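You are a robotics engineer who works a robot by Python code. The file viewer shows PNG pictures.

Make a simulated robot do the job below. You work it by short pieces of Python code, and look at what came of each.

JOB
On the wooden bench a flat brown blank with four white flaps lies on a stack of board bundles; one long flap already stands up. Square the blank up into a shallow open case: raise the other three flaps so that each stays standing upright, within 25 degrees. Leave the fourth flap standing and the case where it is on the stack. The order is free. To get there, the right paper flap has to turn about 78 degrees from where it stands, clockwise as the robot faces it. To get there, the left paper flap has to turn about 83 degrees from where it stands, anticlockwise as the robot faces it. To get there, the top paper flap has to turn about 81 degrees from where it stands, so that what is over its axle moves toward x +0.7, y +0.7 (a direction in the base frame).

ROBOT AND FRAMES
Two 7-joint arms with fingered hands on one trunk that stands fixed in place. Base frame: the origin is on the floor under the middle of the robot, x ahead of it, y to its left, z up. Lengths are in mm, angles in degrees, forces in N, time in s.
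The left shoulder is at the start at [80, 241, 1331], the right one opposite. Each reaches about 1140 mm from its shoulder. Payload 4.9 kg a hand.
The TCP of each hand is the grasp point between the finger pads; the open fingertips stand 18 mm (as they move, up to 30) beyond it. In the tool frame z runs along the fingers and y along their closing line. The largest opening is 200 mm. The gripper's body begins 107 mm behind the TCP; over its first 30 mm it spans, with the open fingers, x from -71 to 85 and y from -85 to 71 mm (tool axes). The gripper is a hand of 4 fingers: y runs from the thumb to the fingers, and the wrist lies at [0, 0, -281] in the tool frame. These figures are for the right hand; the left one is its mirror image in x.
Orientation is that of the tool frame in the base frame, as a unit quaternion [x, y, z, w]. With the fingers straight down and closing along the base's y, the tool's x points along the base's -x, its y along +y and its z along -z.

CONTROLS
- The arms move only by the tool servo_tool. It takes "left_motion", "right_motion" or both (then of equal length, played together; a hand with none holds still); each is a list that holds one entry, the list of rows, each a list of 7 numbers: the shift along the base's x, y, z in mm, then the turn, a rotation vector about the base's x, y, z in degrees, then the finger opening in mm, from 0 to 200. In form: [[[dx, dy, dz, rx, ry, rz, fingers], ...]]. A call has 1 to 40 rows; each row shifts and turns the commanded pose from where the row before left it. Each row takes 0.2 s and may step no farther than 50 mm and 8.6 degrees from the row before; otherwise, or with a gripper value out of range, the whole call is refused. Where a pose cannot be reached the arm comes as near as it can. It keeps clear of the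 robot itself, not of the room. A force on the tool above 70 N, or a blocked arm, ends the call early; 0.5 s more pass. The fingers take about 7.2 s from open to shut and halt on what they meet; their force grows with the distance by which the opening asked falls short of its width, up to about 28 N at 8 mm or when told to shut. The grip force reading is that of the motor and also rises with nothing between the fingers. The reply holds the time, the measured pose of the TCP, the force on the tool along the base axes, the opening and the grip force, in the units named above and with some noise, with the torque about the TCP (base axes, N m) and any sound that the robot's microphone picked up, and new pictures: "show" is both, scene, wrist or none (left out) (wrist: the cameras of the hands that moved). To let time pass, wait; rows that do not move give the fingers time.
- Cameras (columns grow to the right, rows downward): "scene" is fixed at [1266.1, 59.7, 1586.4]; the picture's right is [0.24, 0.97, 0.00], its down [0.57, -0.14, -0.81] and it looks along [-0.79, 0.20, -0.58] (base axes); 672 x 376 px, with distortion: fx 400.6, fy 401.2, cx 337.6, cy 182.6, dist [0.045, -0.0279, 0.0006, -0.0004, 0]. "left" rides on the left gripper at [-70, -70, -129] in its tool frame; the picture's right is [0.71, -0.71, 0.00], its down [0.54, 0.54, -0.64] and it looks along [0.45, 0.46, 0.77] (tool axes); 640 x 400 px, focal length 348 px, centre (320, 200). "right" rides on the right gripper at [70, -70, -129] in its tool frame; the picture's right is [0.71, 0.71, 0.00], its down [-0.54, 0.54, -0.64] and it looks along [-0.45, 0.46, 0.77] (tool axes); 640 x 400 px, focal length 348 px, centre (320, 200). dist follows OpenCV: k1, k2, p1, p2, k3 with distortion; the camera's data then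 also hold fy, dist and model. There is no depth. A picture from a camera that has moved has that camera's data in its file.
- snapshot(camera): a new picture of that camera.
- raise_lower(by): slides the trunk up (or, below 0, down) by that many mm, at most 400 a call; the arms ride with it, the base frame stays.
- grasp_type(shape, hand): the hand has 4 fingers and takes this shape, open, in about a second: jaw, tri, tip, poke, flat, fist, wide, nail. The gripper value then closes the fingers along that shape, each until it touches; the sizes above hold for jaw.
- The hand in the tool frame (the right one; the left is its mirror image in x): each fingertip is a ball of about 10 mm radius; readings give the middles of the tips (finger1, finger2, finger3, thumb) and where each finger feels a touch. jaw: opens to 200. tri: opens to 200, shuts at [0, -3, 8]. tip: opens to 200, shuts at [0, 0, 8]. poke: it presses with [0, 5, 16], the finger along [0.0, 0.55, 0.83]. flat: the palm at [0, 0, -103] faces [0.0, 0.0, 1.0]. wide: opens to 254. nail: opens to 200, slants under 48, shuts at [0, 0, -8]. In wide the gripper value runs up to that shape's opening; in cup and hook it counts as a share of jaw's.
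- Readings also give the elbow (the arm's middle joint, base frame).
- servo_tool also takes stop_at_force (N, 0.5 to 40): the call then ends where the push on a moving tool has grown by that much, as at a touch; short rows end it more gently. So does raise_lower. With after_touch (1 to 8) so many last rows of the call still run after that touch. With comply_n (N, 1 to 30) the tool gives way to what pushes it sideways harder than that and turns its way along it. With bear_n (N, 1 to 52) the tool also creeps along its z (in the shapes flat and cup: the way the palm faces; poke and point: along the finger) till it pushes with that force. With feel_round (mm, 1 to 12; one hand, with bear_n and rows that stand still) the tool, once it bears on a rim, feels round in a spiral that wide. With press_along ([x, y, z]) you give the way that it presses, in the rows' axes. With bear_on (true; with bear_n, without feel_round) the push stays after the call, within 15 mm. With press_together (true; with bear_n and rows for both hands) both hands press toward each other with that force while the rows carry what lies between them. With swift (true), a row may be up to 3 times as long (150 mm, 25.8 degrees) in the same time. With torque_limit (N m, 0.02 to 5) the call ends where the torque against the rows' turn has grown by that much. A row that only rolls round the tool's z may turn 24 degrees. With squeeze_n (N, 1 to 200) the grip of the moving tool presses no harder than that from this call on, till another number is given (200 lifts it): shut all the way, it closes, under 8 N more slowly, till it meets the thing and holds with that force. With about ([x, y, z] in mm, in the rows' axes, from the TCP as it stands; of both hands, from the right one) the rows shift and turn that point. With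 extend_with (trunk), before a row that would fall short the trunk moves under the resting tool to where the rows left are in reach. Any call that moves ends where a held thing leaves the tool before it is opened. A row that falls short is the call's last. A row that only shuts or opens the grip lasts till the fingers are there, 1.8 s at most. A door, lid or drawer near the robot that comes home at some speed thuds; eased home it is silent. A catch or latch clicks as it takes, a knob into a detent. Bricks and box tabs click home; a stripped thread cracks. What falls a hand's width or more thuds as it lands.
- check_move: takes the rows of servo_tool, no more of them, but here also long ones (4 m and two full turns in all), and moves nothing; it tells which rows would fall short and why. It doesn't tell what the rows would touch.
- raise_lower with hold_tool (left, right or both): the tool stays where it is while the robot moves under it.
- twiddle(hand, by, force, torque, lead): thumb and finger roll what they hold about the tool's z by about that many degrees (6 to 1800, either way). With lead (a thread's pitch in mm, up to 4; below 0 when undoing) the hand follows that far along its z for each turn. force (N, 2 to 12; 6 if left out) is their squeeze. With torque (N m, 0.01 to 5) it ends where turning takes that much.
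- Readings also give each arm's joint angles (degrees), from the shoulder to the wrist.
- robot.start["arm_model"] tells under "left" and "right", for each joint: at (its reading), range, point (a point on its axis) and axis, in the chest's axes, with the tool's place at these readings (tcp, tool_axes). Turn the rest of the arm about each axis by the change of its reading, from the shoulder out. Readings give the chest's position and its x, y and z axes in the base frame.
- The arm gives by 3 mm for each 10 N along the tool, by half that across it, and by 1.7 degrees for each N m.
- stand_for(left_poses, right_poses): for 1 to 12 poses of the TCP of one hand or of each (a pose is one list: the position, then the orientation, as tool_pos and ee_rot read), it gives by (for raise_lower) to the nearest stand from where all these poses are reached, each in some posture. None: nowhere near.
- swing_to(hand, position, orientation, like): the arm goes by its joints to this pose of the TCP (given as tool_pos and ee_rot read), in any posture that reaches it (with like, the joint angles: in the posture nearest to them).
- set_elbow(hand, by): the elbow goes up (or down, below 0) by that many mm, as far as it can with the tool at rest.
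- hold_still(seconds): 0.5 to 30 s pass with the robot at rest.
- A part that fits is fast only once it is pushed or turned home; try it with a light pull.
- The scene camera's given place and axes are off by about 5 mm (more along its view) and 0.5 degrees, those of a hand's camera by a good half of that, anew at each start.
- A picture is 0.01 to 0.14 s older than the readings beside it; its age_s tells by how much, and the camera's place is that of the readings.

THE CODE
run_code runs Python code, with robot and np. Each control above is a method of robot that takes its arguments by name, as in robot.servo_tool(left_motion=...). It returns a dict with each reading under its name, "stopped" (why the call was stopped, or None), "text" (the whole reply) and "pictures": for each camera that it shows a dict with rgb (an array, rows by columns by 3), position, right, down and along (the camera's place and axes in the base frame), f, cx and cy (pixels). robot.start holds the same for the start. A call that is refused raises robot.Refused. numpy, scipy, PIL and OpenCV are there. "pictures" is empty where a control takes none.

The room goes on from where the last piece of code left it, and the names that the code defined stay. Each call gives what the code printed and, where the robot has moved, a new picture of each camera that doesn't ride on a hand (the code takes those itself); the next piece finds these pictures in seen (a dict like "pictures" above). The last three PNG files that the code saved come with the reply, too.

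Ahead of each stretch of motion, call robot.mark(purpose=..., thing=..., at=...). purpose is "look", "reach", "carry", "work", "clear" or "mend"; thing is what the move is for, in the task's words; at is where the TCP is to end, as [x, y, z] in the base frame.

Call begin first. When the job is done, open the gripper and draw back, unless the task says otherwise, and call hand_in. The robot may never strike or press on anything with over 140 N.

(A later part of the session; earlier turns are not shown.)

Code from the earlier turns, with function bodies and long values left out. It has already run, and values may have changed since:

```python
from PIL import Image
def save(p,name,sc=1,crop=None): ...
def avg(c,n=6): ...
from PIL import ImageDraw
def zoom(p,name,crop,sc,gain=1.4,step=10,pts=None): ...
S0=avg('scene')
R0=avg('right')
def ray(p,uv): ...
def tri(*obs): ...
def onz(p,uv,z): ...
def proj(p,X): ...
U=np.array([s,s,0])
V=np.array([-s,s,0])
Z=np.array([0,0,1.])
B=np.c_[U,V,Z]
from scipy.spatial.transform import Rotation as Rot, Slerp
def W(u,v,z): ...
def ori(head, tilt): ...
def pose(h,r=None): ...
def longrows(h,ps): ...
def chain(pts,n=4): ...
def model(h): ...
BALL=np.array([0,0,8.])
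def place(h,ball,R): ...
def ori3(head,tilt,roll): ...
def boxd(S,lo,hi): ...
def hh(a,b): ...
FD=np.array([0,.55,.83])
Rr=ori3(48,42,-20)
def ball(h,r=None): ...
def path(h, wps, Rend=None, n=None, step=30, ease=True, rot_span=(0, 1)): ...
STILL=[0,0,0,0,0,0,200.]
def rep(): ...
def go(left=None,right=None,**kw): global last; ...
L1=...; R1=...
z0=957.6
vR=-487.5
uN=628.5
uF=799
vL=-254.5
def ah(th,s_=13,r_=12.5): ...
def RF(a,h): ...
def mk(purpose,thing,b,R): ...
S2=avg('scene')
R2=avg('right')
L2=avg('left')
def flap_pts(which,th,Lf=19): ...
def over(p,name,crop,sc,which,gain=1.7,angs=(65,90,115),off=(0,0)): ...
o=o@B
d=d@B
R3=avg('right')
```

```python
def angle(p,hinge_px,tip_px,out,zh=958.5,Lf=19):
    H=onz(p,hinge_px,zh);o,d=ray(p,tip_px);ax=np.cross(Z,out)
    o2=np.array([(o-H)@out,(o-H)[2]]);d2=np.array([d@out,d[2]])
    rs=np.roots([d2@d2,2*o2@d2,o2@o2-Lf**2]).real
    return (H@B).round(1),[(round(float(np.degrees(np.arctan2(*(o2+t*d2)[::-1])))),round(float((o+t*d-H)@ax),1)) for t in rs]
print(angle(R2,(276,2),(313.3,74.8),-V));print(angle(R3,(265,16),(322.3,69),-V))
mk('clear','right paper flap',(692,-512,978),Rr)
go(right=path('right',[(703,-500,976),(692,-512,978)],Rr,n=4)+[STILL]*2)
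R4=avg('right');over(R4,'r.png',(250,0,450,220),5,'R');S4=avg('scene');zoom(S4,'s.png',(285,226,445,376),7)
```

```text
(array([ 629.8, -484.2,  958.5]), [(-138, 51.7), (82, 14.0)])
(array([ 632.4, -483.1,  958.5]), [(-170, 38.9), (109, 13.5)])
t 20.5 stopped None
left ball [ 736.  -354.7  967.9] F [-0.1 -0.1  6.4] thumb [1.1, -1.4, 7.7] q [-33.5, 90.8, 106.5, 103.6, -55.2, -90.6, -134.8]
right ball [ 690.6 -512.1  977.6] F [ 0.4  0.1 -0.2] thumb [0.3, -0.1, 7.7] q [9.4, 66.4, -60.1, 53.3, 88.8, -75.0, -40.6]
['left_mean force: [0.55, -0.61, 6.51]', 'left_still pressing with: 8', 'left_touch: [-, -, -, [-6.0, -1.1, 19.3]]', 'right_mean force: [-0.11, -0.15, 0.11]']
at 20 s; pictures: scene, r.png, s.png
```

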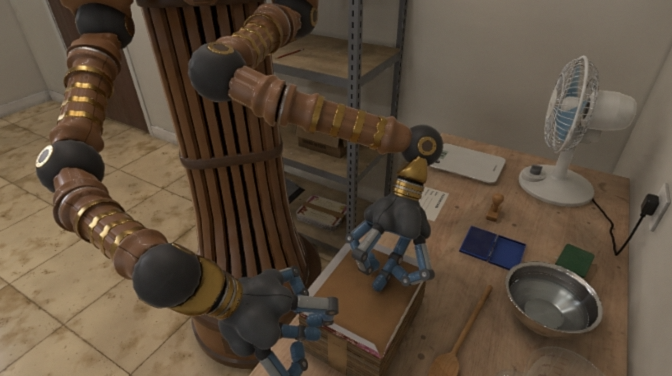

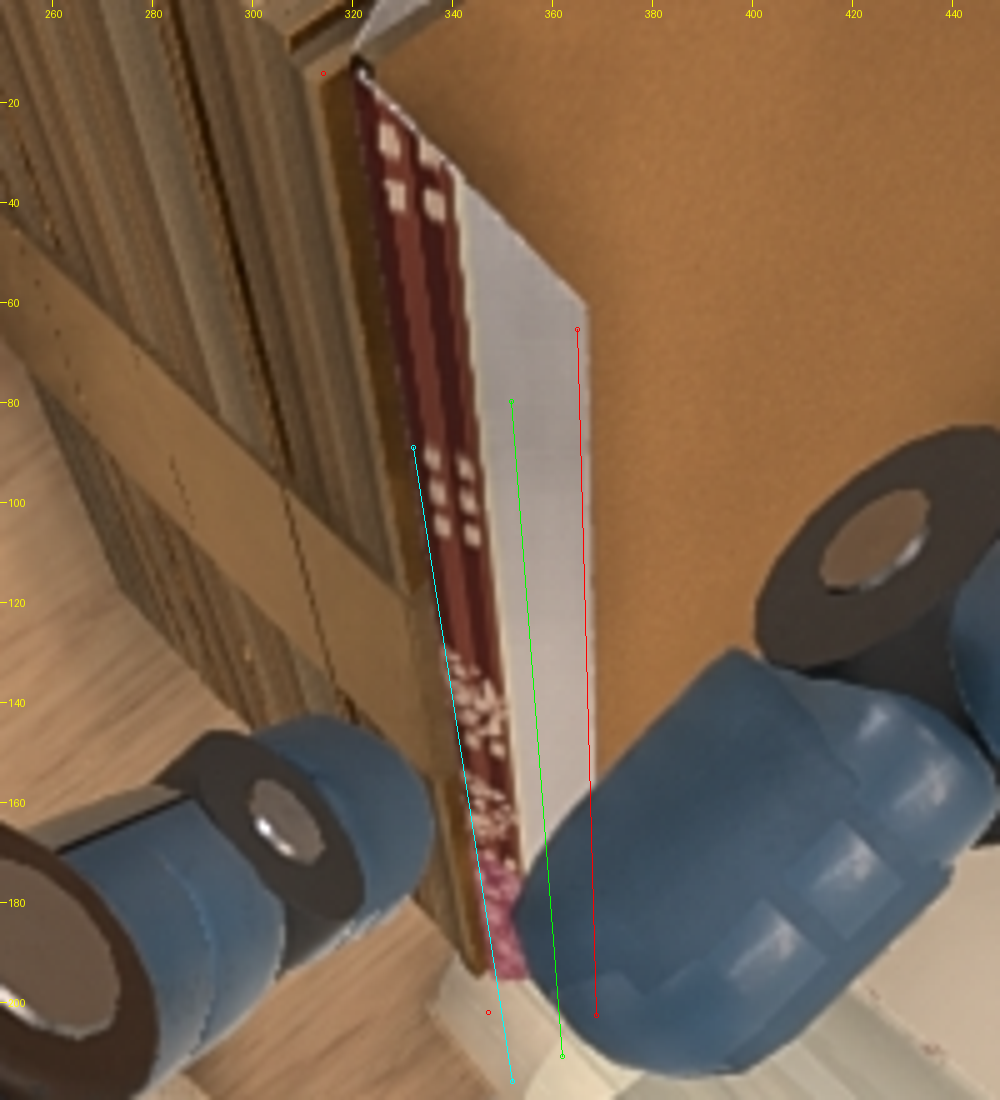

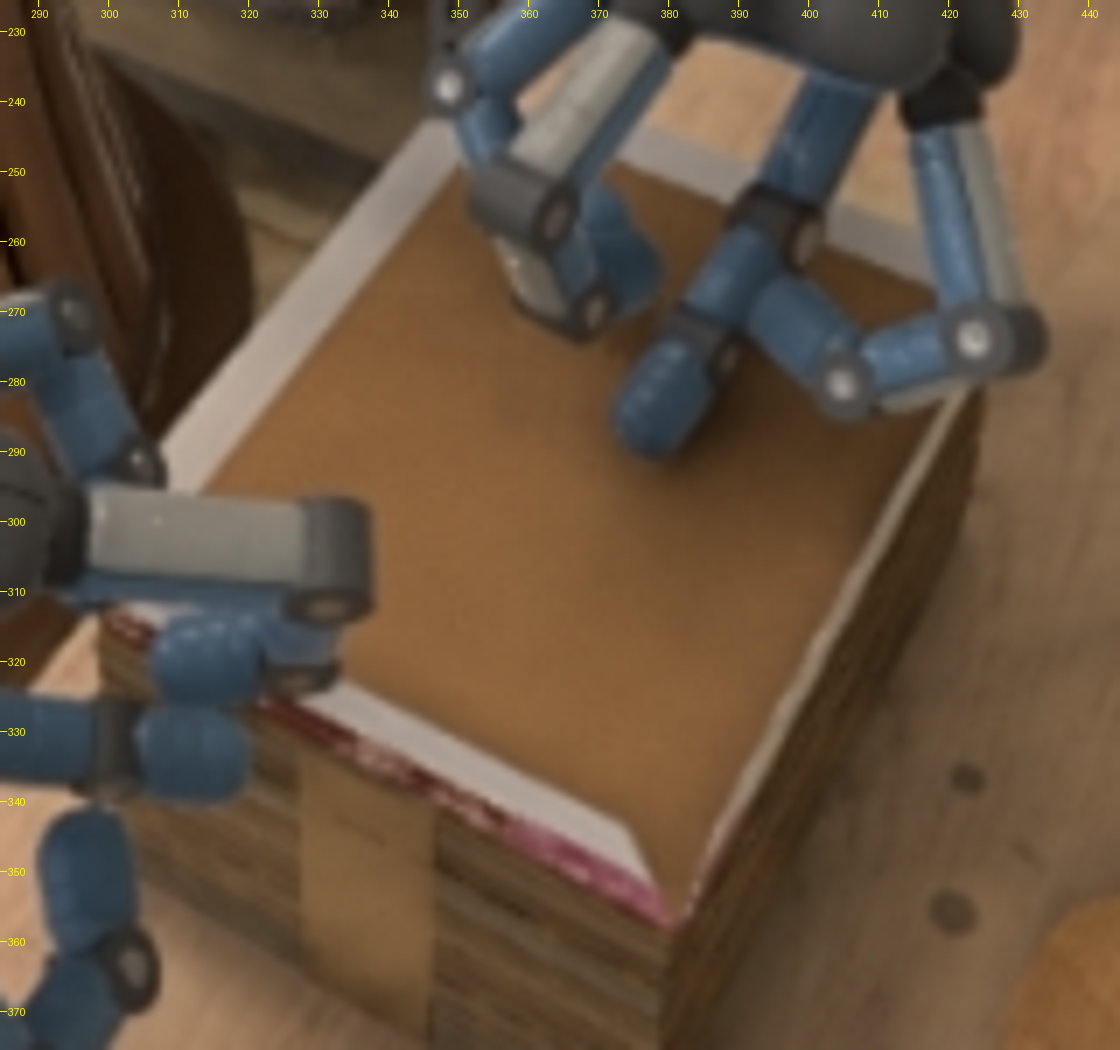

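```python
print(angle(R4,(321.8,14),(366.8,61),-V))
print(angle(R4,(321.8,14),(366.8,61),-V,Lf=18))
from scipy.optimize import least_squares
# scene: arc through the flap tip's start (12 deg) and its present place
def scene_angle(px0,th0,px1,out,Lf=19,zt=None):
    T0=onz(S0,px0,zt or 946+Lf*np.sin(np.radians(th0)))
    H=T0-Lf*(np.cos(np.radians(th0))*out+np.sin(np.radians(th0))*Z)
    ths=np.arange(30,170);e=[np.linalg.norm(proj(S0,H+Lf*(np.cos(np.radians(t))*out+np.sin(np.radians(t))*Z))-px1) for t in ths]
    return ths[np.argmin(e)],round(min(e),2)
for Lf in (18,19,20): print(Lf,scene_angle((367,361.5),12,(373.7,343),-V,Lf))
zoom(S2,'s2.png',(330,315,400,376),14);zoom(S4,'s4.png',(330,315,400,376),14);zoom(S0,'s0.png',(330,315,400,376),14)
```

```text
(array([ 629.4, -485. ,  958.5]), [(176, 34.9), (104, 12.2)])
(array([ 629.4, -485. ,  958.5]), [(172, 33.1), (109, 14.0)])
18 (np.int64(127), np.float64(1.81))
19 (np.int64(119), np.float64(1.45))
20 (np.int64(112), np.float64(1.18))
at 20 s; pictures: s2.png, s4.png, s0.png
```

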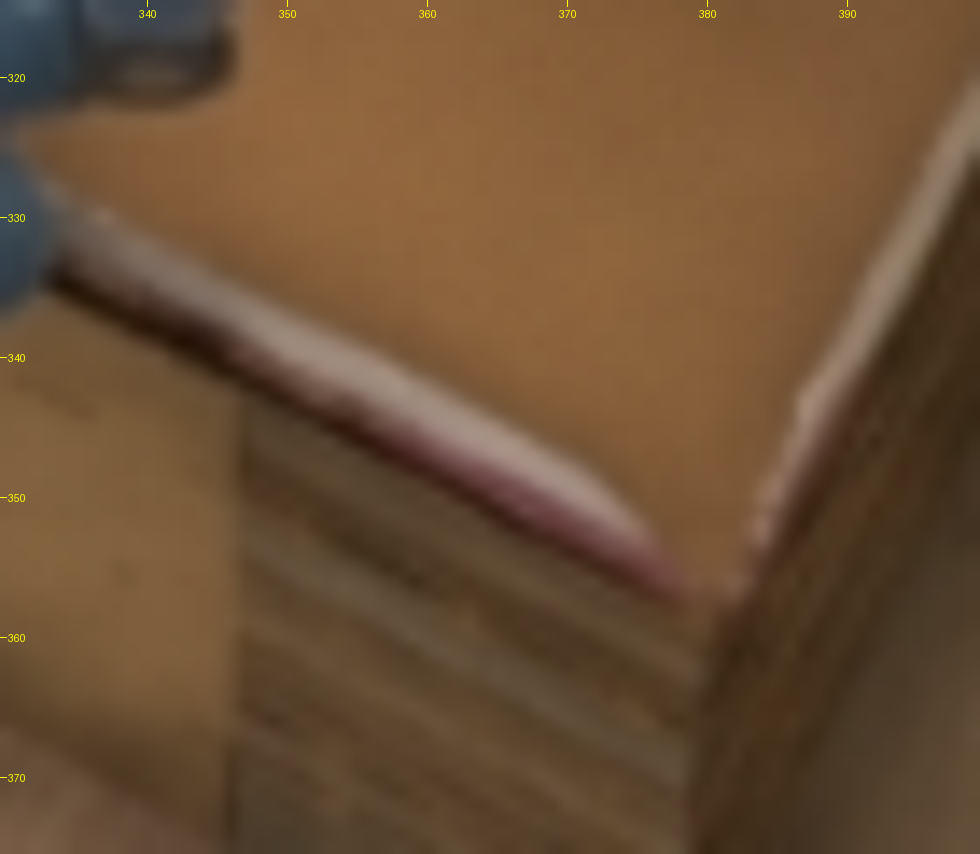

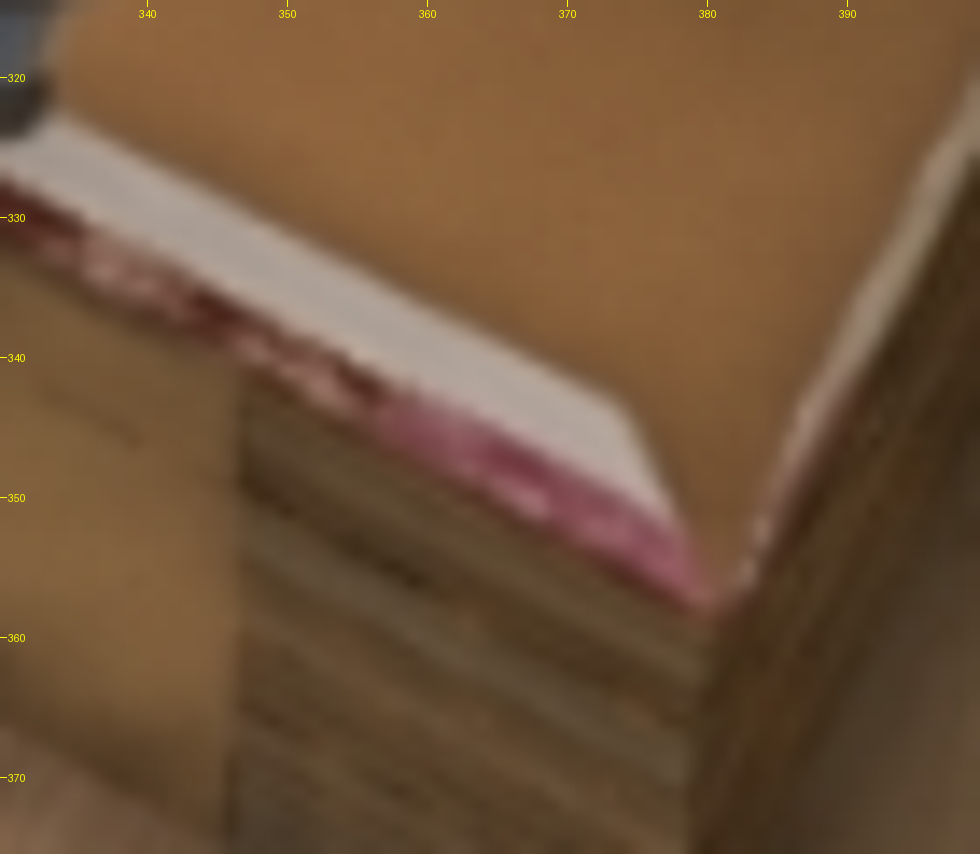

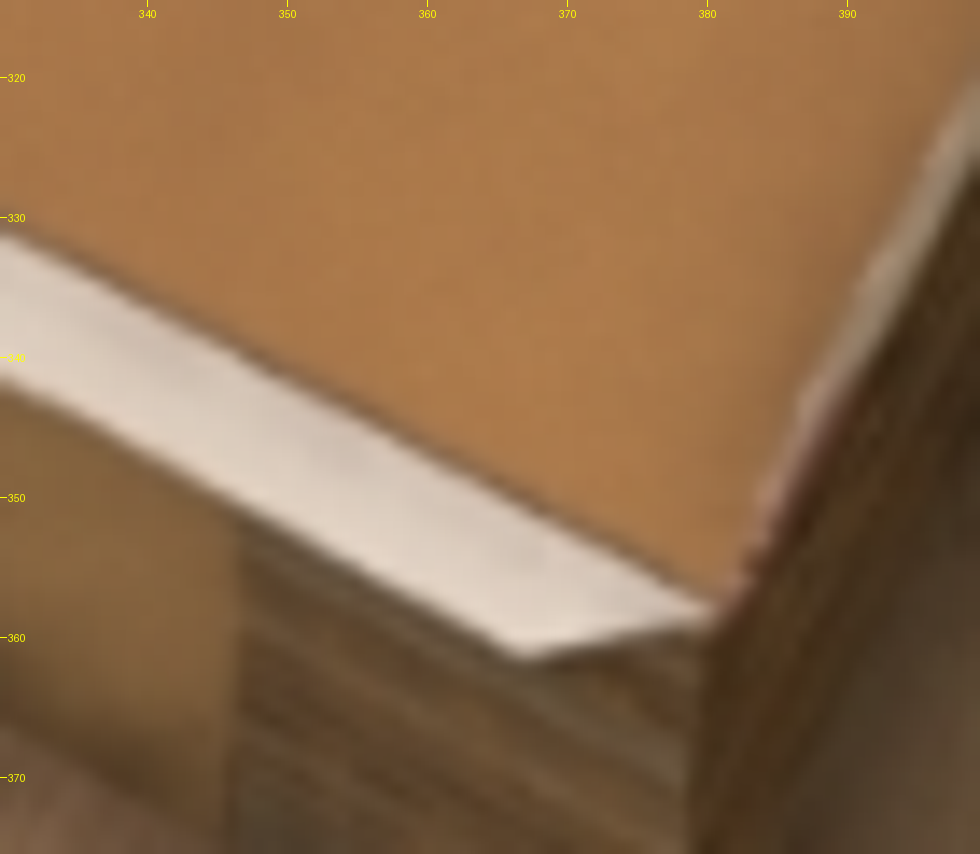

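```python
L4=avg('left')
zoom(L4,'l4.png',(240,180,360,260),10,gain=2.2);zoom(L2,'l2.png',(240,180,360,260),10,gain=2.2);zoom(L1,'l1.png',(240,165,360,245),10,gain=2.2)
print(L4['position']@B,L2['position']@B,L1['position']@B)
```

```text
[ 685.  -206.6 1031.3] [ 684.9 -206.5 1031.8] [ 686.1 -207.7 1045.1]
at 20 s; pictures: l4.png, l2.png, l1.png
```

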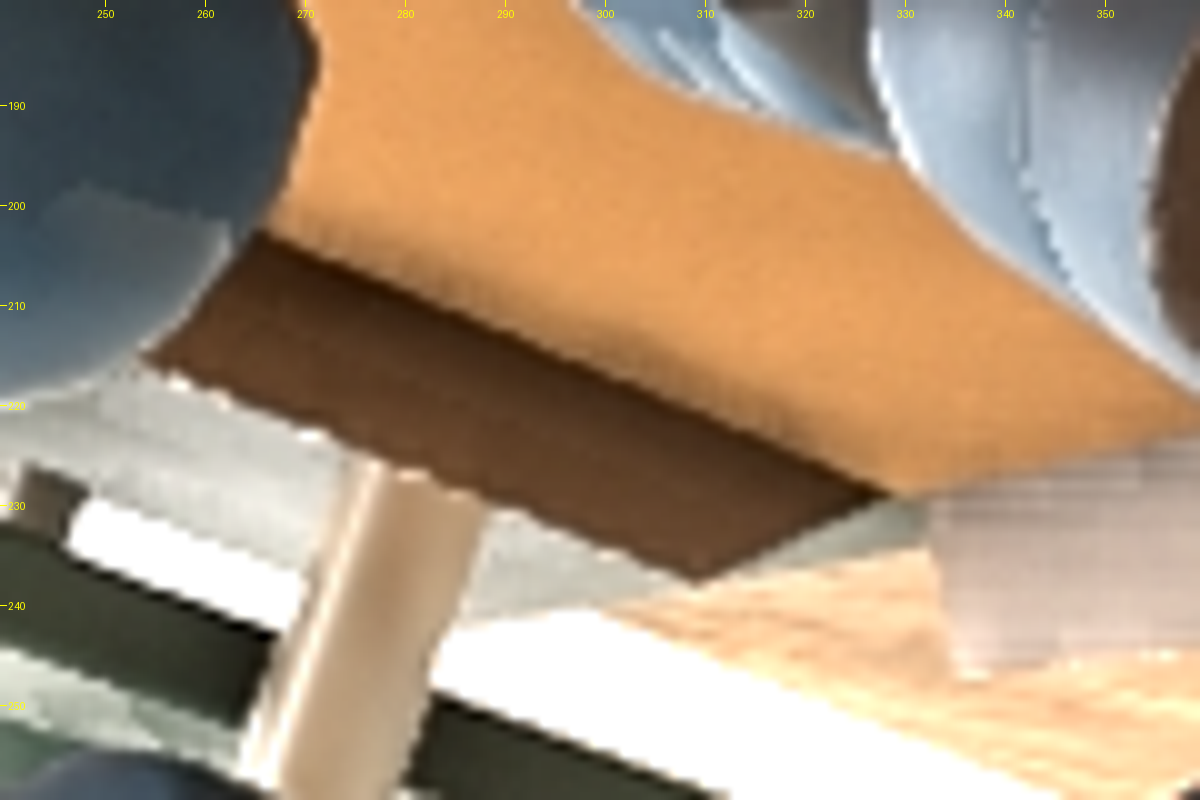

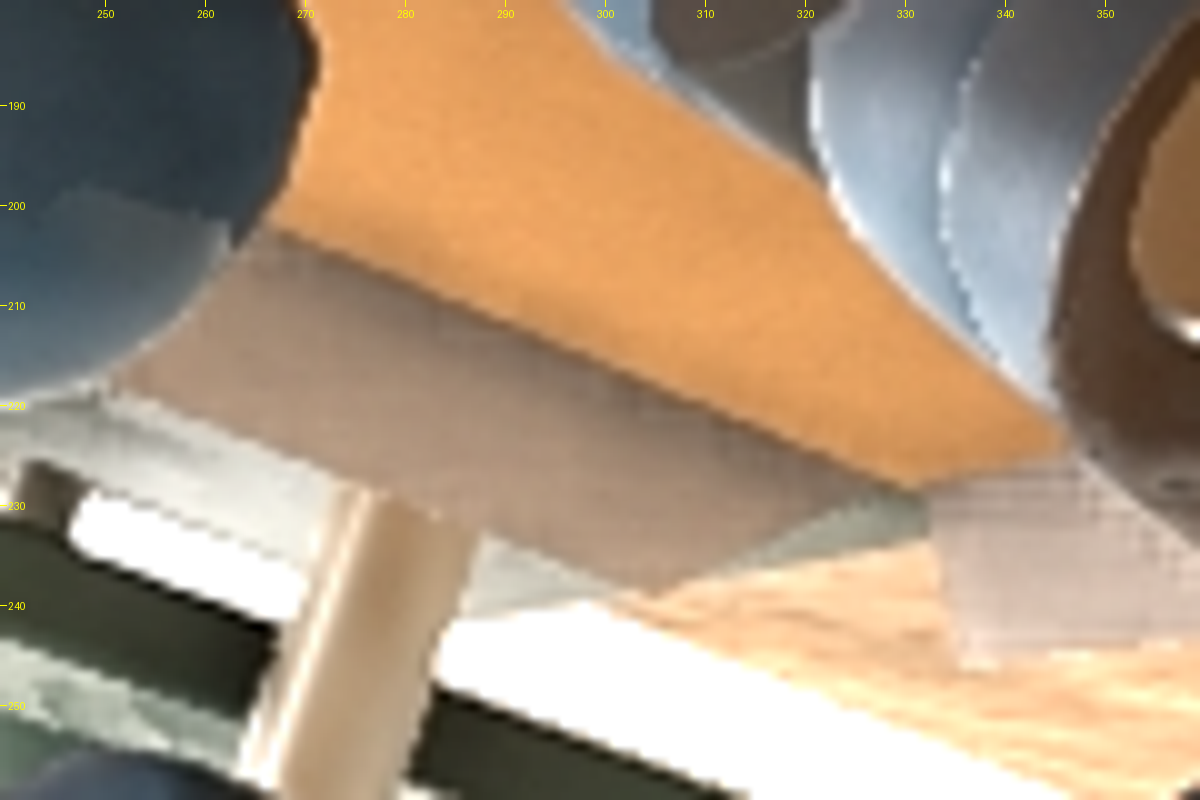

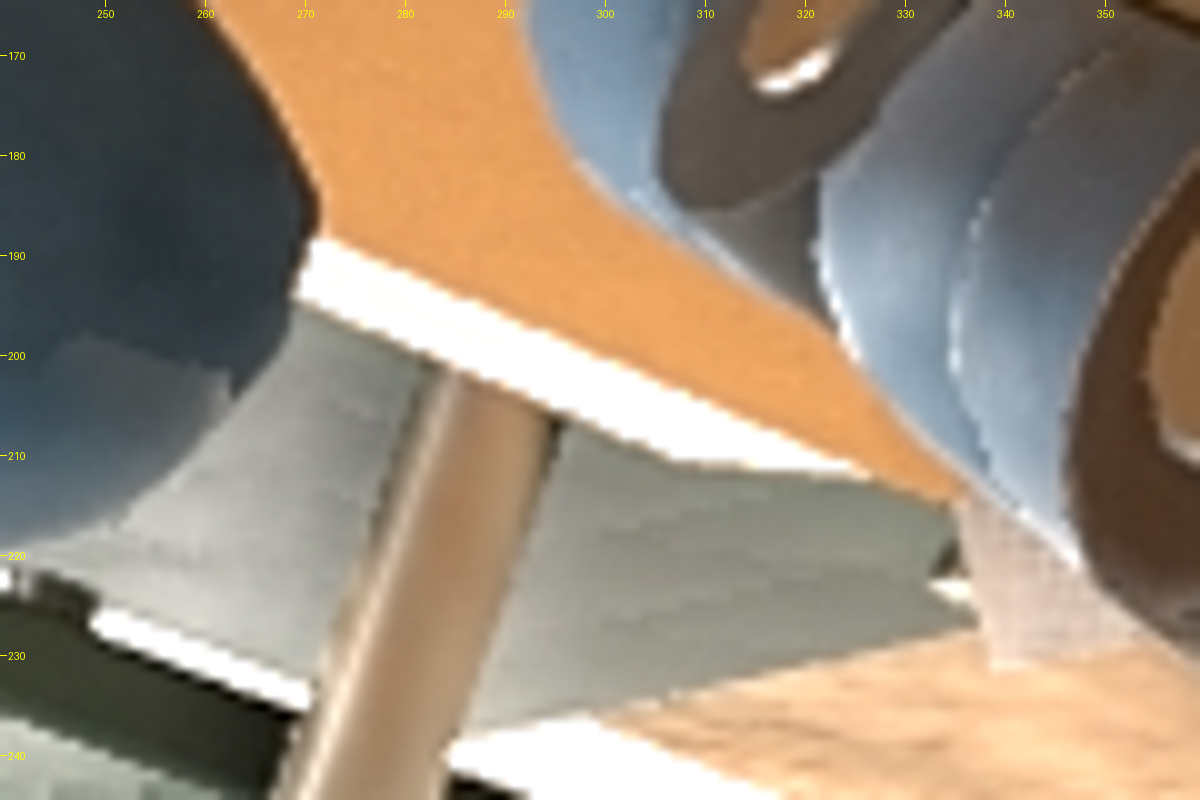

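```python
cams={'S0':(S0,'S'),'S2':(S2,'S'),'S4':(S4,'S'),'R0':(R0,'R'),'R1':(R1,'R'),'R2':(R2,'R'),'R3':(R3,'R'),'R4':(R4,'R'),'L1':(L1,'L'),'L2':(L2,'L'),'L4':(L4,'L')}
# (picture, flap, end (0 low/1 high along the hinge), angle name or value or 'hinge'/'top', pixel, sigma)
obs=[('S0','R',0,12,(300.5,325.5),.5),('R0','R',0,12,(367.5,149.5),.5),('R1','R',0,12,(378.5,46.5),1),('R2','R',0,'r2',(313,75),1),('R3','R',0,'r3',(322.3,69),1),('R4','R',0,'r4',(366.8,61),1),
('S0','R',1,12,(366.7,361.5),.4),('R0','R',1,12,(359.5,226),.5),('L1','R',1,12,(306.5,210.3),.7),('L2','R',1,'r2',(303.5,239),.6),('L4','R',1,'r4',(309,237.8),.5),('S2','R',1,'r2',(371.5,348.5),.7),('S4','R',1,'r4',(373.8,343.3),.4),
('R2','R',0,'hinge',(276,2),1.5),('R3','R',0,'hinge',(264.5,14.5),1.5),('R4','R',0,'hinge',(321.5,13),1.5),('S0','R',1,'hinge',(380.5,358.3),.7),('R0','R',1,'hinge',(370.3,233.3),.7),('R0','R',0,'hinge',(382.5,136.7),.7),('S0','R',0,'hinge',(298.3,314.5),.7),
('L1','R',1,'top',(335.5,215),1),('L4','R',1,'top',(332,229.5),1),
('S0','N',0,9,(296,302.8),.5),('S0','N',1,9,(345,242.7),.5),('R0','N',0,9,(399.5,124.3),.5),('S0','L',0,7,(366.5,239),.5),('S0','L',1,7,(423,261.5),.5),('S0','L',0,'top',(355.5,241.8),.7),('S0','L',1,'top',(427.3,270.3),.7),
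('R0','F',0,'f',(383,242.5),.7),('L1','F',0,'f',(338.7,231.3),.7),('L4','F',0,'f',(335,247.3),.7),('L1','F',1,'f',(601,179),1.5),('L2','F',1,'f',(602,216),1.5),('S0','F',0,'f',(386.8,343.5),.8)]
def geo(g,fl,end,th):
    un,uf,vr,vl,zh,yaw,Lf,c=g
    if th=='hinge':a,h,cc=0,0,0
    elif th=='top':a,h,cc=0,z0-zh,0
    else: a,h,cc=Lf*np.cos(np.radians(th)),Lf*np.sin(np.radians(th)),c
    if fl in 'RL': u=(un+cc,uf-cc)[end];v=vr-a if fl=='R' else vl+a
    else: v=(vr+cc,vl-cc)[end];u=un-a if fl=='N' else uf+a
    y=np.radians(yaw);du,dv=u-714,v+371
    return W(714+du-y*dv,-371+dv+y*du,zh+h)
def fit():
    an=sorted({o[3] for o in obs if isinstance(o[3],str) and o[3] not in('hinge','top')});pn=[k for k in cams if k[0]!='S']
    def res(x):
        g=x[:8];A=dict(zip(an,x[8:8+len(an)]));ce=x[8+len(an):26+len(an)].reshape(3,6);pe=x[26+len(an):].reshape(-1,6);out=[]
        cc={}
        for k,(p,t) in cams.items():
            e=ce['SRL'.index(t)]*([5,5,8,.5,.5,.5] if t=='S' else [2,2,3,.3,.3,.3])
            if t!='S': e=e+pe[pn.index(k)]*[.8,.8,.8,.1,.1,.1]
            M=np.c_[p['right'],p['down'],p['along']];q={a:b for a,b in p.items() if a!='rgb'};q['position']=p['position']+M@e[:3]
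            M=M@Rot.from_rotvec(e[3:],degrees=True).as_matrix();q['right'],q['down'],q['along']=M.T;cc[k]=q
        for k,fl,end,th,px,sg in obs: out+=list((proj(cc[k],geo(g,fl,end,A.get(th,th)))-px)/sg)
        return np.r_[out,ce.ravel(),pe.ravel(),(g[4]-956.5)/1.5,g[5]/.5]
    x0=np.r_[uN,uF,vR,vL,956.5,0,19.5,18,[95]*len(an),np.zeros(18+6*len(pn))]
    s_=least_squares(res,x0);sd=np.sqrt(np.diag(np.linalg.inv(s_.jac.T@s_.jac)))
    print('cost',s_.cost,len(obs));print('un,uf,vr,vl,zh,yaw,Lf,c',s_.x[:8],sd[:8]);print({a:(round(s_.x[8+i],1),round(sd[8+i],1)) for i,a in enumerate(an)})
    print('worst',[(obs[i//2][:4],round(s_.fun[i],1)) for i in np.argsort(-abs(s_.fun[:2*len(obs)]))[:4]])
    return s_
sol=fit()
```

```text
cost 28.078874252077036 35
un,uf,vr,vl,zh,yaw,Lf,c [ 631.5  801.4 -481.3 -256.1  955.8    0.1   19.    17.7] [2.  2.  1.6 2.1 0.7 0.2 0.4 0.4]
{'f': (np.float64(84.3), np.float64(1.9)), 'r2': (np.float64(82.5), np.float64(1.6)), 'r3': (np.float64(114.5), np.float64(2.2)), 'r4': (np.float64(113.4), np.float64(2.0))}
worst [(('L4', 'R', 1, 'top'), np.float64(-2.5)), (('L1', 'R', 1, 'top'), np.float64(-2.3)), (('R0', 'R', 0, 12), np.float64(1.8)), (('L1', 'R', 1, 12), np.float64(1.7))]
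at 20 s; pictures: none, as the robot has not moved
```

```python
uN,uF,vR,vL,zh=631.,801.,-482.5,-256.,955.8
Lh=place('left',B@ball('left'),pose('left')[1])
def flapcloud(fl,th):
    g=[uN,uF,vR,vL,zh,0,19,17.7];a,b,c,d=[geo(g,fl,e,t)@B for e,t in [(0,'hinge'),(1,'hinge'),(0,th),(1,th)]]
    return np.array([(a*(1-x)+b*x)*(1-y)+(c*(1-x)+d*x)*y for x in np.linspace(0,1,60) for y in (.3,.65,1)])
def cd(S,C): return (np.linalg.norm(S[:,None,:3]-C[None],axis=2)-S[:,None,3]).min()
C113=flapcloud('R',113);C90=flapcloud('R',90);CN=flapcloud('N',90);CN0=flapcloud('N',9)
for nm,CC in (('near up',CN),('near flat',CN0)):
  res=[]
  for hd in range(10,70,10):
    for t in (15,20,25,30,35):
      for ro in range(-90,10,10):
        R=ori3(hd,t,ro)
        m=place('right',W(685,-458,973),R);m2=place('right',W(685,-471,973),R)
        c=min(boxd(m[1],(uN,vR,838),(uF,vL,z0)),cd(m[1],np.vstack([C113,CC])),cd(m2[1],np.vstack([C90,CC])))
        sh=min(cd(m2[0][3:],np.vstack([C90,CC])),cd(m[0][3:],C113))
        if c>10 and sh>3: res.append((round(hh(m,Lh)),hd,t,ro,round(c),round(sh),(R.apply(FD)@B*10).round(1).tolist()))
  res.sort(reverse=True);print(nm,*res[:14],sep='\n')
```

```text
near up
(32, 40, 15, -30, 36, 3, [6.9, 2.2, -6.8])
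(31, 30, 15, -20, 36, 3, [7.1, 1.9, -6.7])
(29, 50, 15, -40, 35, 3, [6.7, 2.5, -6.9])
(29, 10, 20, -10, 35, 4, [8.0, 0.4, -5.9])
(28, 20, 20, -20, 34, 3, [7.9, 0.9, -6.0])
(28, 20, 15, -10, 37, 3, [7.3, 1.6, -6.6])
(27, 20, 25, -90, 11, 13, [5.2, -4.0, -7.5])
(27, 20, 20, -90, 14, 14, [4.5, -4.2, -7.8])
(26, 60, 15, -50, 35, 3, [6.4, 2.7, -7.1])
(26, 30, 20, -30, 34, 3, [7.7, 1.3, -6.2])
(25, 10, 30, -20, 29, 3, [8.8, -0.4, -4.6])
(25, 10, 15, 0, 37, 4, [7.3, 1.3, -6.6])
(23, 10, 15, -10, 36, 5, [7.4, 0.3, -6.6])
(22, 20, 15, -20, 36, 5, [7.4, 0.7, -6.7])
near flat
(32, 40, 15, -30, 36, 3, [6.9, 2.2, -6.8])
(31, 30, 15, -20, 36, 3, [7.1, 1.9, -6.7])
(31, 10, 25, -90, 13, 15, [4.4, -4.8, -7.5])
(29, 50, 15, -40, 35, 3, [6.7, 2.5, -6.9])
(29, 10, 20, -10, 35, 4, [8.0, 0.4, -5.9])
(28, 20, 20, -20, 34, 3, [7.9, 0.9, -6.0])
(28, 20, 15, -10, 37, 3, [7.3, 1.6, -6.6])
(27, 20, 30, -90, 11, 13, [5.8, -3.7, -7.2])
(27, 20, 25, -90, 16, 13, [5.2, -4.0, -7.5])
(27, 20, 20, -90, 20, 14, [4.5, -4.2, -7.8])
(26, 60, 15, -50, 35, 3, [6.4, 2.7, -7.1])
(26, 30, 20, -30, 34, 3, [7.7, 1.3, -6.2])
(25, 10, 30, -20, 29, 3, [8.8, -0.4, -4.6])
(25, 10, 15, 0, 37, 4, [7.3, 1.3, -6.6])
at 20 s; pictures: none, as the robot has not moved
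```

```python
def NF(a,h): return (uN-a,-415,zh+h)
def sim(h,rows,clouds,other,skip_tip=0):
    p,R=pose(h);out=[]
    for r_ in rows:
        p=p+r_[:3];R=Rot.from_rotvec(r_[3:6],degrees=True)*R
        m=place(h,p+R.apply(BALL),R)
        out.append([boxd(m[0],(uN-3,vR-3,838),(uF+3,vL+3,z0)),cd(m[0],clouds),boxd(m[1],(uN-3,vR-3,838),(uF+3,vL+3,z0)),cd(m[1],clouds),hh(m,other)])
    return np.array(out)
CL0=flapcloud('L',7);CF=flapcloud('F',85)
for o in [(20,38,10),(20,38,20),(25,38,20),(25,36,15),(30,40,20),(35,40,30)]:
    R=ori3(*o);rows=path('right',[(625,-520,974),(588,-480,960),NF(40,-9),NF(19,-12)],R)
    m2=place('right',W(*NF(12,16)),R)
    print(o,len(rows),sim('right',rows,np.vstack([C113,CN0,CL0,CF]),Lh).min(0),round(hh(m2,Lh)),R.apply(FD)@B*10)
```

```text
(20, 38, 10) 10 [ 6.   3.8 14.4 13.1 52.3] 43 [ 8.5  4.1 -3.2]
(20, 38, 20) 10 [ 6.   3.5 19.  16.3 60.2] 52 [ 8.   4.9 -3.4]
(25, 38, 20) 10 [ 6.   3.3 18.8 12.8 60.4] 55 [ 7.5  5.6 -3.4]
(25, 36, 15) 10 [ 6.   3.2 16.  11.9 56.8] 47 [ 7.7  5.2 -3.6]
(30, 40, 20) 10 [ 6.   3.4 18.5 10.2 63.3] 62 [ 7.1  6.3 -3. ]
(35, 40, 30) 10 [ 6.   2.4 23.4 14.9 61.2] 67 [ 5.8  7.4 -3.3]
at 20 s; pictures: none, as the robot has not moved
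```

```python
Rn=ori3(20,38,15)
rows=path('right',[(625,-522,975),(586,-480,960),NF(41,-10),NF(19,-12)],Rn,n=13)
c=robot.check_move(right_motion=[rows]);print(c['text'].split('\n')[0])
if c['text'].startswith('every row'):
    mk('reach','top (near) paper flap',NF(19,-12),Rn)
    go(right=rows)
    R5=avg('right',2);zoom(R5,'r0.png',(160,0,480,260),4,gain=1.5)
    mk('work','top (near) paper flap',NF(12,16),Rn)
    go(right=path('right',[NF(18,1),NF(16,10),NF(12,16)],Rn,n=12)+[STILL]*2,stop_at_force=12)
    S6=avg('scene');R6=avg('right');L6=avg('left')
    save(R6,'r.png',2);zoom(S6,'s.png',(285,226,445,376),7);save(L6,'l.png',2)
```

```text
every row is in reach
t 24.3 stopped None
left ball [ 733.8 -356.   967.3] F [-0.1  1.7  8.6] thumb [0.0, 1.1, 8.0] q [-33.4, 90.5, 106.5, 103.3, -55.0, -90.6, -134.7]
right ball [ 614.3 -413.4  943.6] F [-0.8 -0.6  0.7] thumb [0.3, -0.1, 7.7] q [25.0, 54.2, -74.8, 97.6, 56.8, -68.6, -18.1]
['left_still pressing with: 8', 'left_touch: [-, -, -, [-6.6, 0.3, 18.9]]']
t 27.6 stopped None
left ball [ 734.5 -354.5  968.1] F [ 1.5 -2.3  7.3] thumb [-0.5, -0.5, 9.4] q [-33.5, 90.6, 106.3, 103.6, -55.0, -90.8, -134.6]
right ball [ 617.8 -416.9  972.8] F [ 0.2 -0.5 -0.5] thumb [0.3, -0.1, 7.7] q [23.8, 56.3, -72.9, 98.1, 57.8, -70.9, -16.3]
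['left_mean force: [1.5, -0.79, 7.52]', 'left_still pressing with: 8', 'left_touch: [-, -, -, [-6.9, -1.1, 19.9]]', 'right_mean force: [0.01, -0.44, -0.06]']
at 28 s; pictures: scene, r.png, s.png, l.png
```

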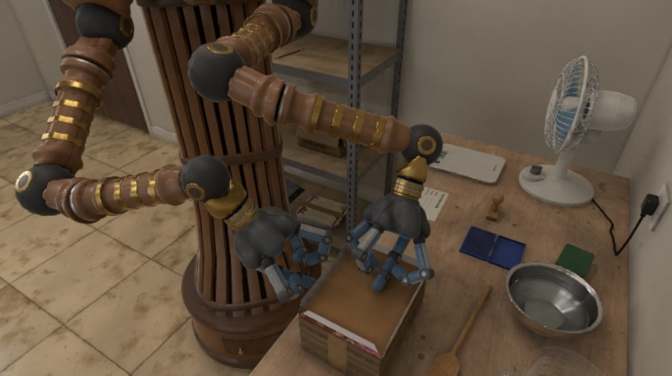

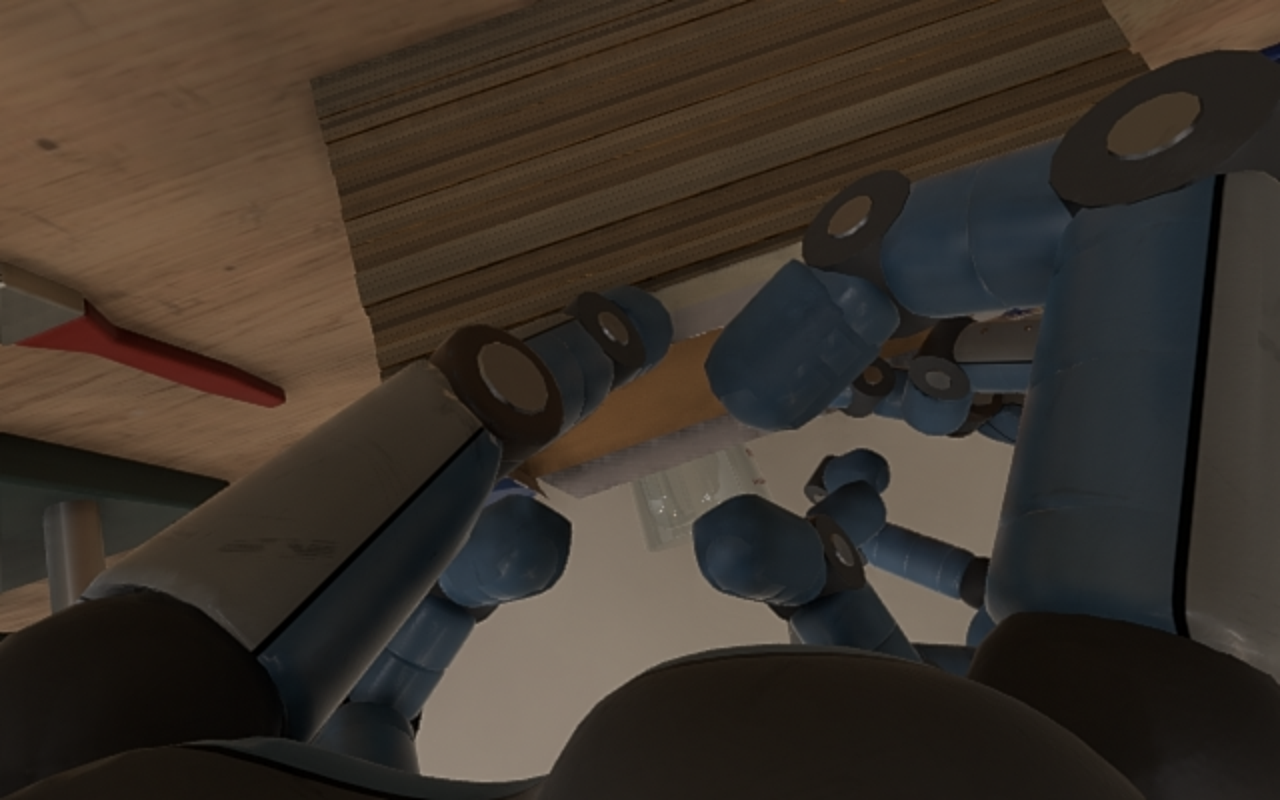

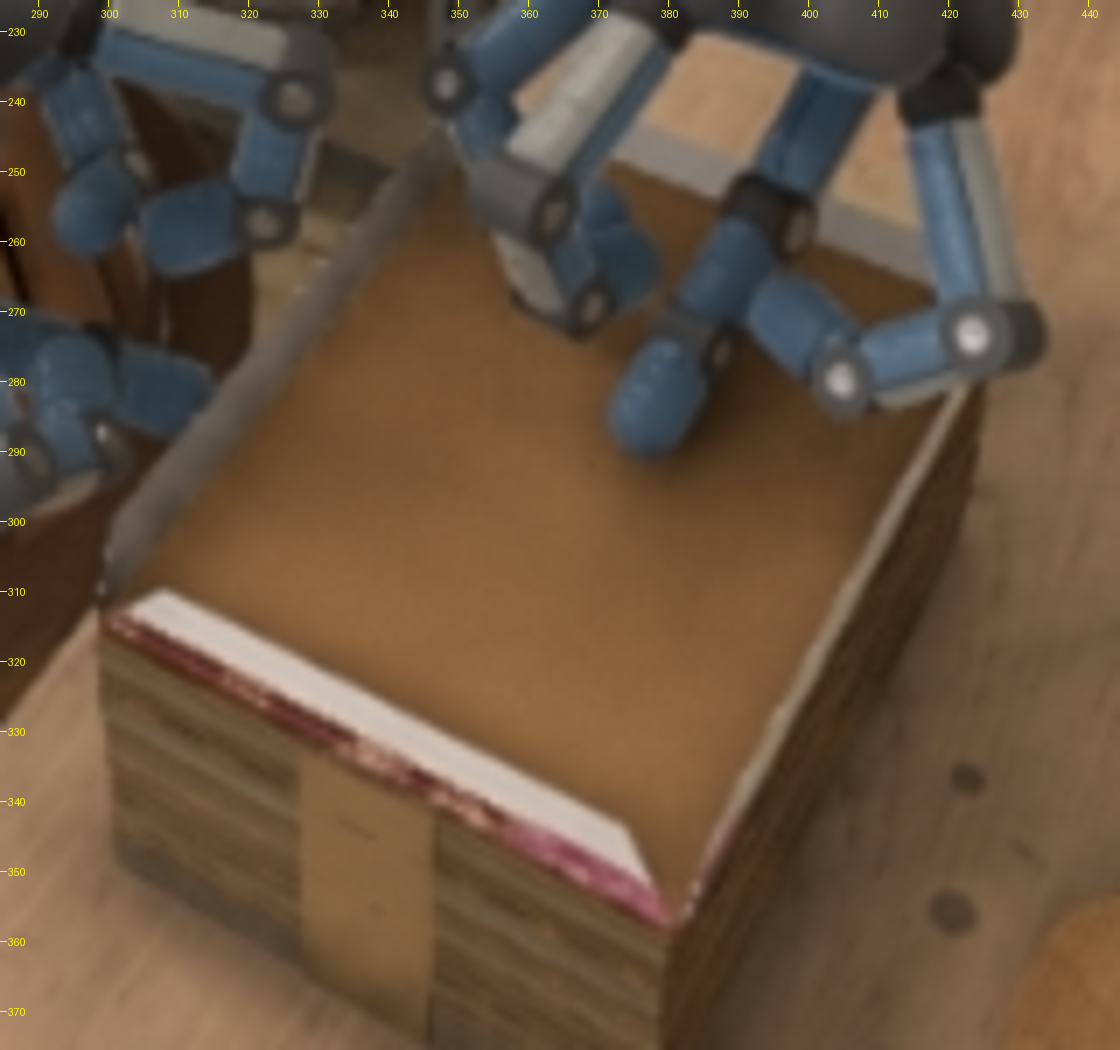

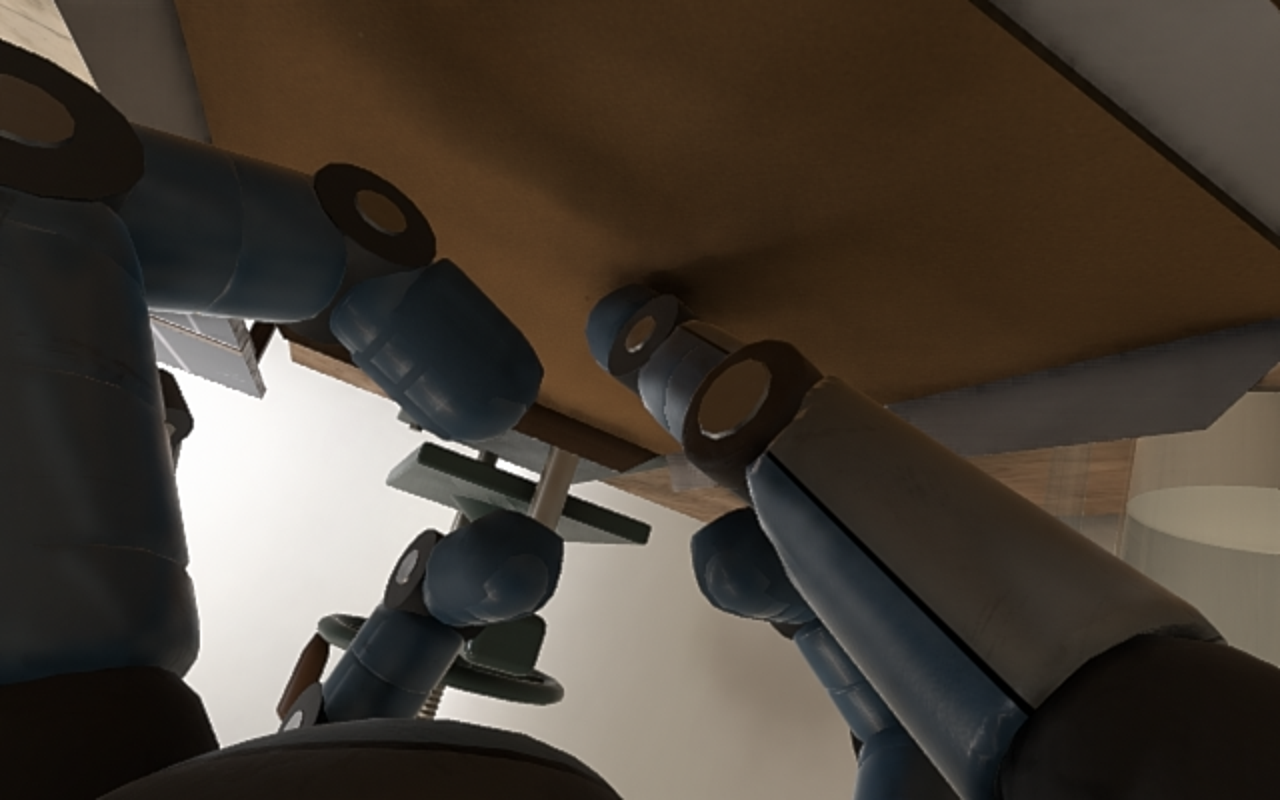

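```python
def fit():
    an=sorted({o[3] for o in obs if isinstance(o[3],str) and o[3] not in('hinge','top')});pn=[k for k in cams if k[0]!='S'];idx=[]
    def res(x):
        g=x[:8];A=dict(zip(an,x[8:8+len(an)]));ce=x[8+len(an):26+len(an)].reshape(3,6);pe=x[26+len(an):].reshape(-1,6);out=[];idx.clear()
        cc={}
        for k,(p,t) in cams.items():
            e=ce['SRL'.index(t)]*([5,5,8,.5,.5,.5] if t=='S' else [2,2,3,.3,.3,.3])
            if t!='S': e=e+pe[pn.index(k)]*[.8,.8,.8,.1,.1,.1]
            M=np.c_[p['right'],p['down'],p['along']];q={a:b for a,b in p.items() if a!='rgb'};q['position']=p['position']+M@e[:3]
            M=M@Rot.from_rotvec(e[3:],degrees=True).as_matrix();q['right'],q['down'],q['along']=M.T;cc[k]=q
        for i,(k,fl,end,th,px,sg) in enumerate(obs):
            t=A.get(th,th)
            if end is None:
                a,b=[proj(cc[k],geo(g,fl,0,t)*(1-w)+geo(g,fl,1,t)*w) for w in (.3,.5)];d=(b-a)/np.linalg.norm(b-a);e=np.array(px)-a
                out.append((d[0]*e[1]-d[1]*e[0])/sg);idx.append(i)
            else: out+=list((proj(cc[k],geo(g,fl,end,t))-px)/sg);idx.extend([i,i])
        fit.cc=cc
        return np.r_[out,ce.ravel(),pe.ravel(),(g[4]-956.5)/1.5,g[5]/.5]
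    x0=np.r_[uN,uF,vR,vL,956.5,0,19.5,18,[95]*len(an),np.zeros(18+6*len(pn))]
    s_=least_squares(res,x0);sd=np.sqrt(np.diag(np.linalg.inv(s_.jac.T@s_.jac)))
    print('cost',round(s_.cost,1),len(idx));print('un,uf,vr,vl,zh,yaw,Lf,c',s_.x[:8],sd[:8]);print({a:(round(float(s_.x[8+i]),1),round(float(sd[8+i]),1)) for i,a in enumerate(an)})
    print('worst',[(obs[idx[i]][:4],round(float(s_.fun[i]),1)) for i in np.argsort(-abs(s_.fun[:len(idx)]))[:4]])
    return s_
def h2(x,y): return (x/2-.25,y/2-.25)
cams.update(S6=(S6,'S'),R6=(R6,'R'),L6=(L6,'L'))
obs+=[('S6','N',0,'n6',(300.5,299.5),.8),('S6','N',None,'n6',(330,262.8),.5),('S6','R',0,'r4',(307.7,309.5),.5),
('L6','N',None,'n6',h2(55,2),1.5),('L6','N',None,'n6',h2(99,92),1.5),('L6','N',None,'top',h2(175,2),1.5),('L6','N',None,'top',h2(210,140),1.5),
('L1','N',None,9,h2(120,2),1.5),('L1','N',None,9,h2(168,130),1.5),('L1','N',None,'top',h2(218,2),1.5),('L1','N',None,'top',h2(243,150),1.5),
('L1','L',None,'top',h2(1073,2),2),('L1','L',None,'top',h2(1278,180),2),('L6','L',None,'top',h2(970,2),2),('L6','L',None,'top',h2(1278,252),2),
('R6','N',None,'n6',h2(675,341),1),('R6','N',None,'n6',h2(720,328),1),('R6','F',0,'f',h2(579,498),1),('R6','R',1,'r4',h2(548,498),1.5),('R6','N',None,'hinge',h2(740,264),2)]
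sol=fit()
```

```text
cost 33.9 94
un,uf,vr,vl,zh,yaw,Lf,c [ 631.6  801.4 -480.6 -256.5  955.6   -0.    19.1   17.5] [1.7 1.8 1.5 1.9 0.5 0.2 0.3 0.3]
{'f': (83.8, 1.6), 'n6': (70.3, 2.2), 'r2': (82.2, 1.6), 'r3': (114.1, 2.1), 'r4': (112.4, 1.8)}
worst [(('L4', 'R', 1, 'top'), -2.6), (('L1', 'R', 1, 'top'), -2.5), (('L1', 'R', 1, 12), 1.7), (('R0', 'R', 0, 12), 1.7)]
at 28 s; pictures: none, as the robot has not moved
```

```python
mk('work','top (near) paper flap',(623,-416,973),Rn)
d=U*1.25
go(right=[[float(d[0]),float(d[1]),0,0,0,0,200]]*4+[STILL],stop_at_force=12)
S7=avg('scene');R7=avg('right');L7=avg('left')
zoom(R7,'r.png',(300,100,440,200),8,gain=2);zoom(S7,'s.png',(285,226,375,326),10,gain=1.8);zoom(L7,'l.png',(0,0,130,90),8,gain=2)
```

```text
t 28.8 stopped None
left ball [ 734.2 -354.9  969.2] F [-0.3  0.1  7.4] thumb [-0.2, 0.2, 8.2] q [-33.5, 90.6, 106.3, 103.5, -55.0, -90.7, -134.6]
right ball [ 623.5 -416.4  971.8] F [-1.  -1.3  1.3] thumb [0.3, -0.1, 7.7] q [23.3, 57.2, -73.4, 97.2, 58.4, -70.1, -16.0]
['left_still pressing with: 8', 'left_touch: [-, -, -, [-5.7, -1.3, 19.0]]']
at 29 s; pictures: scene, r.png, s.png, l.png
```

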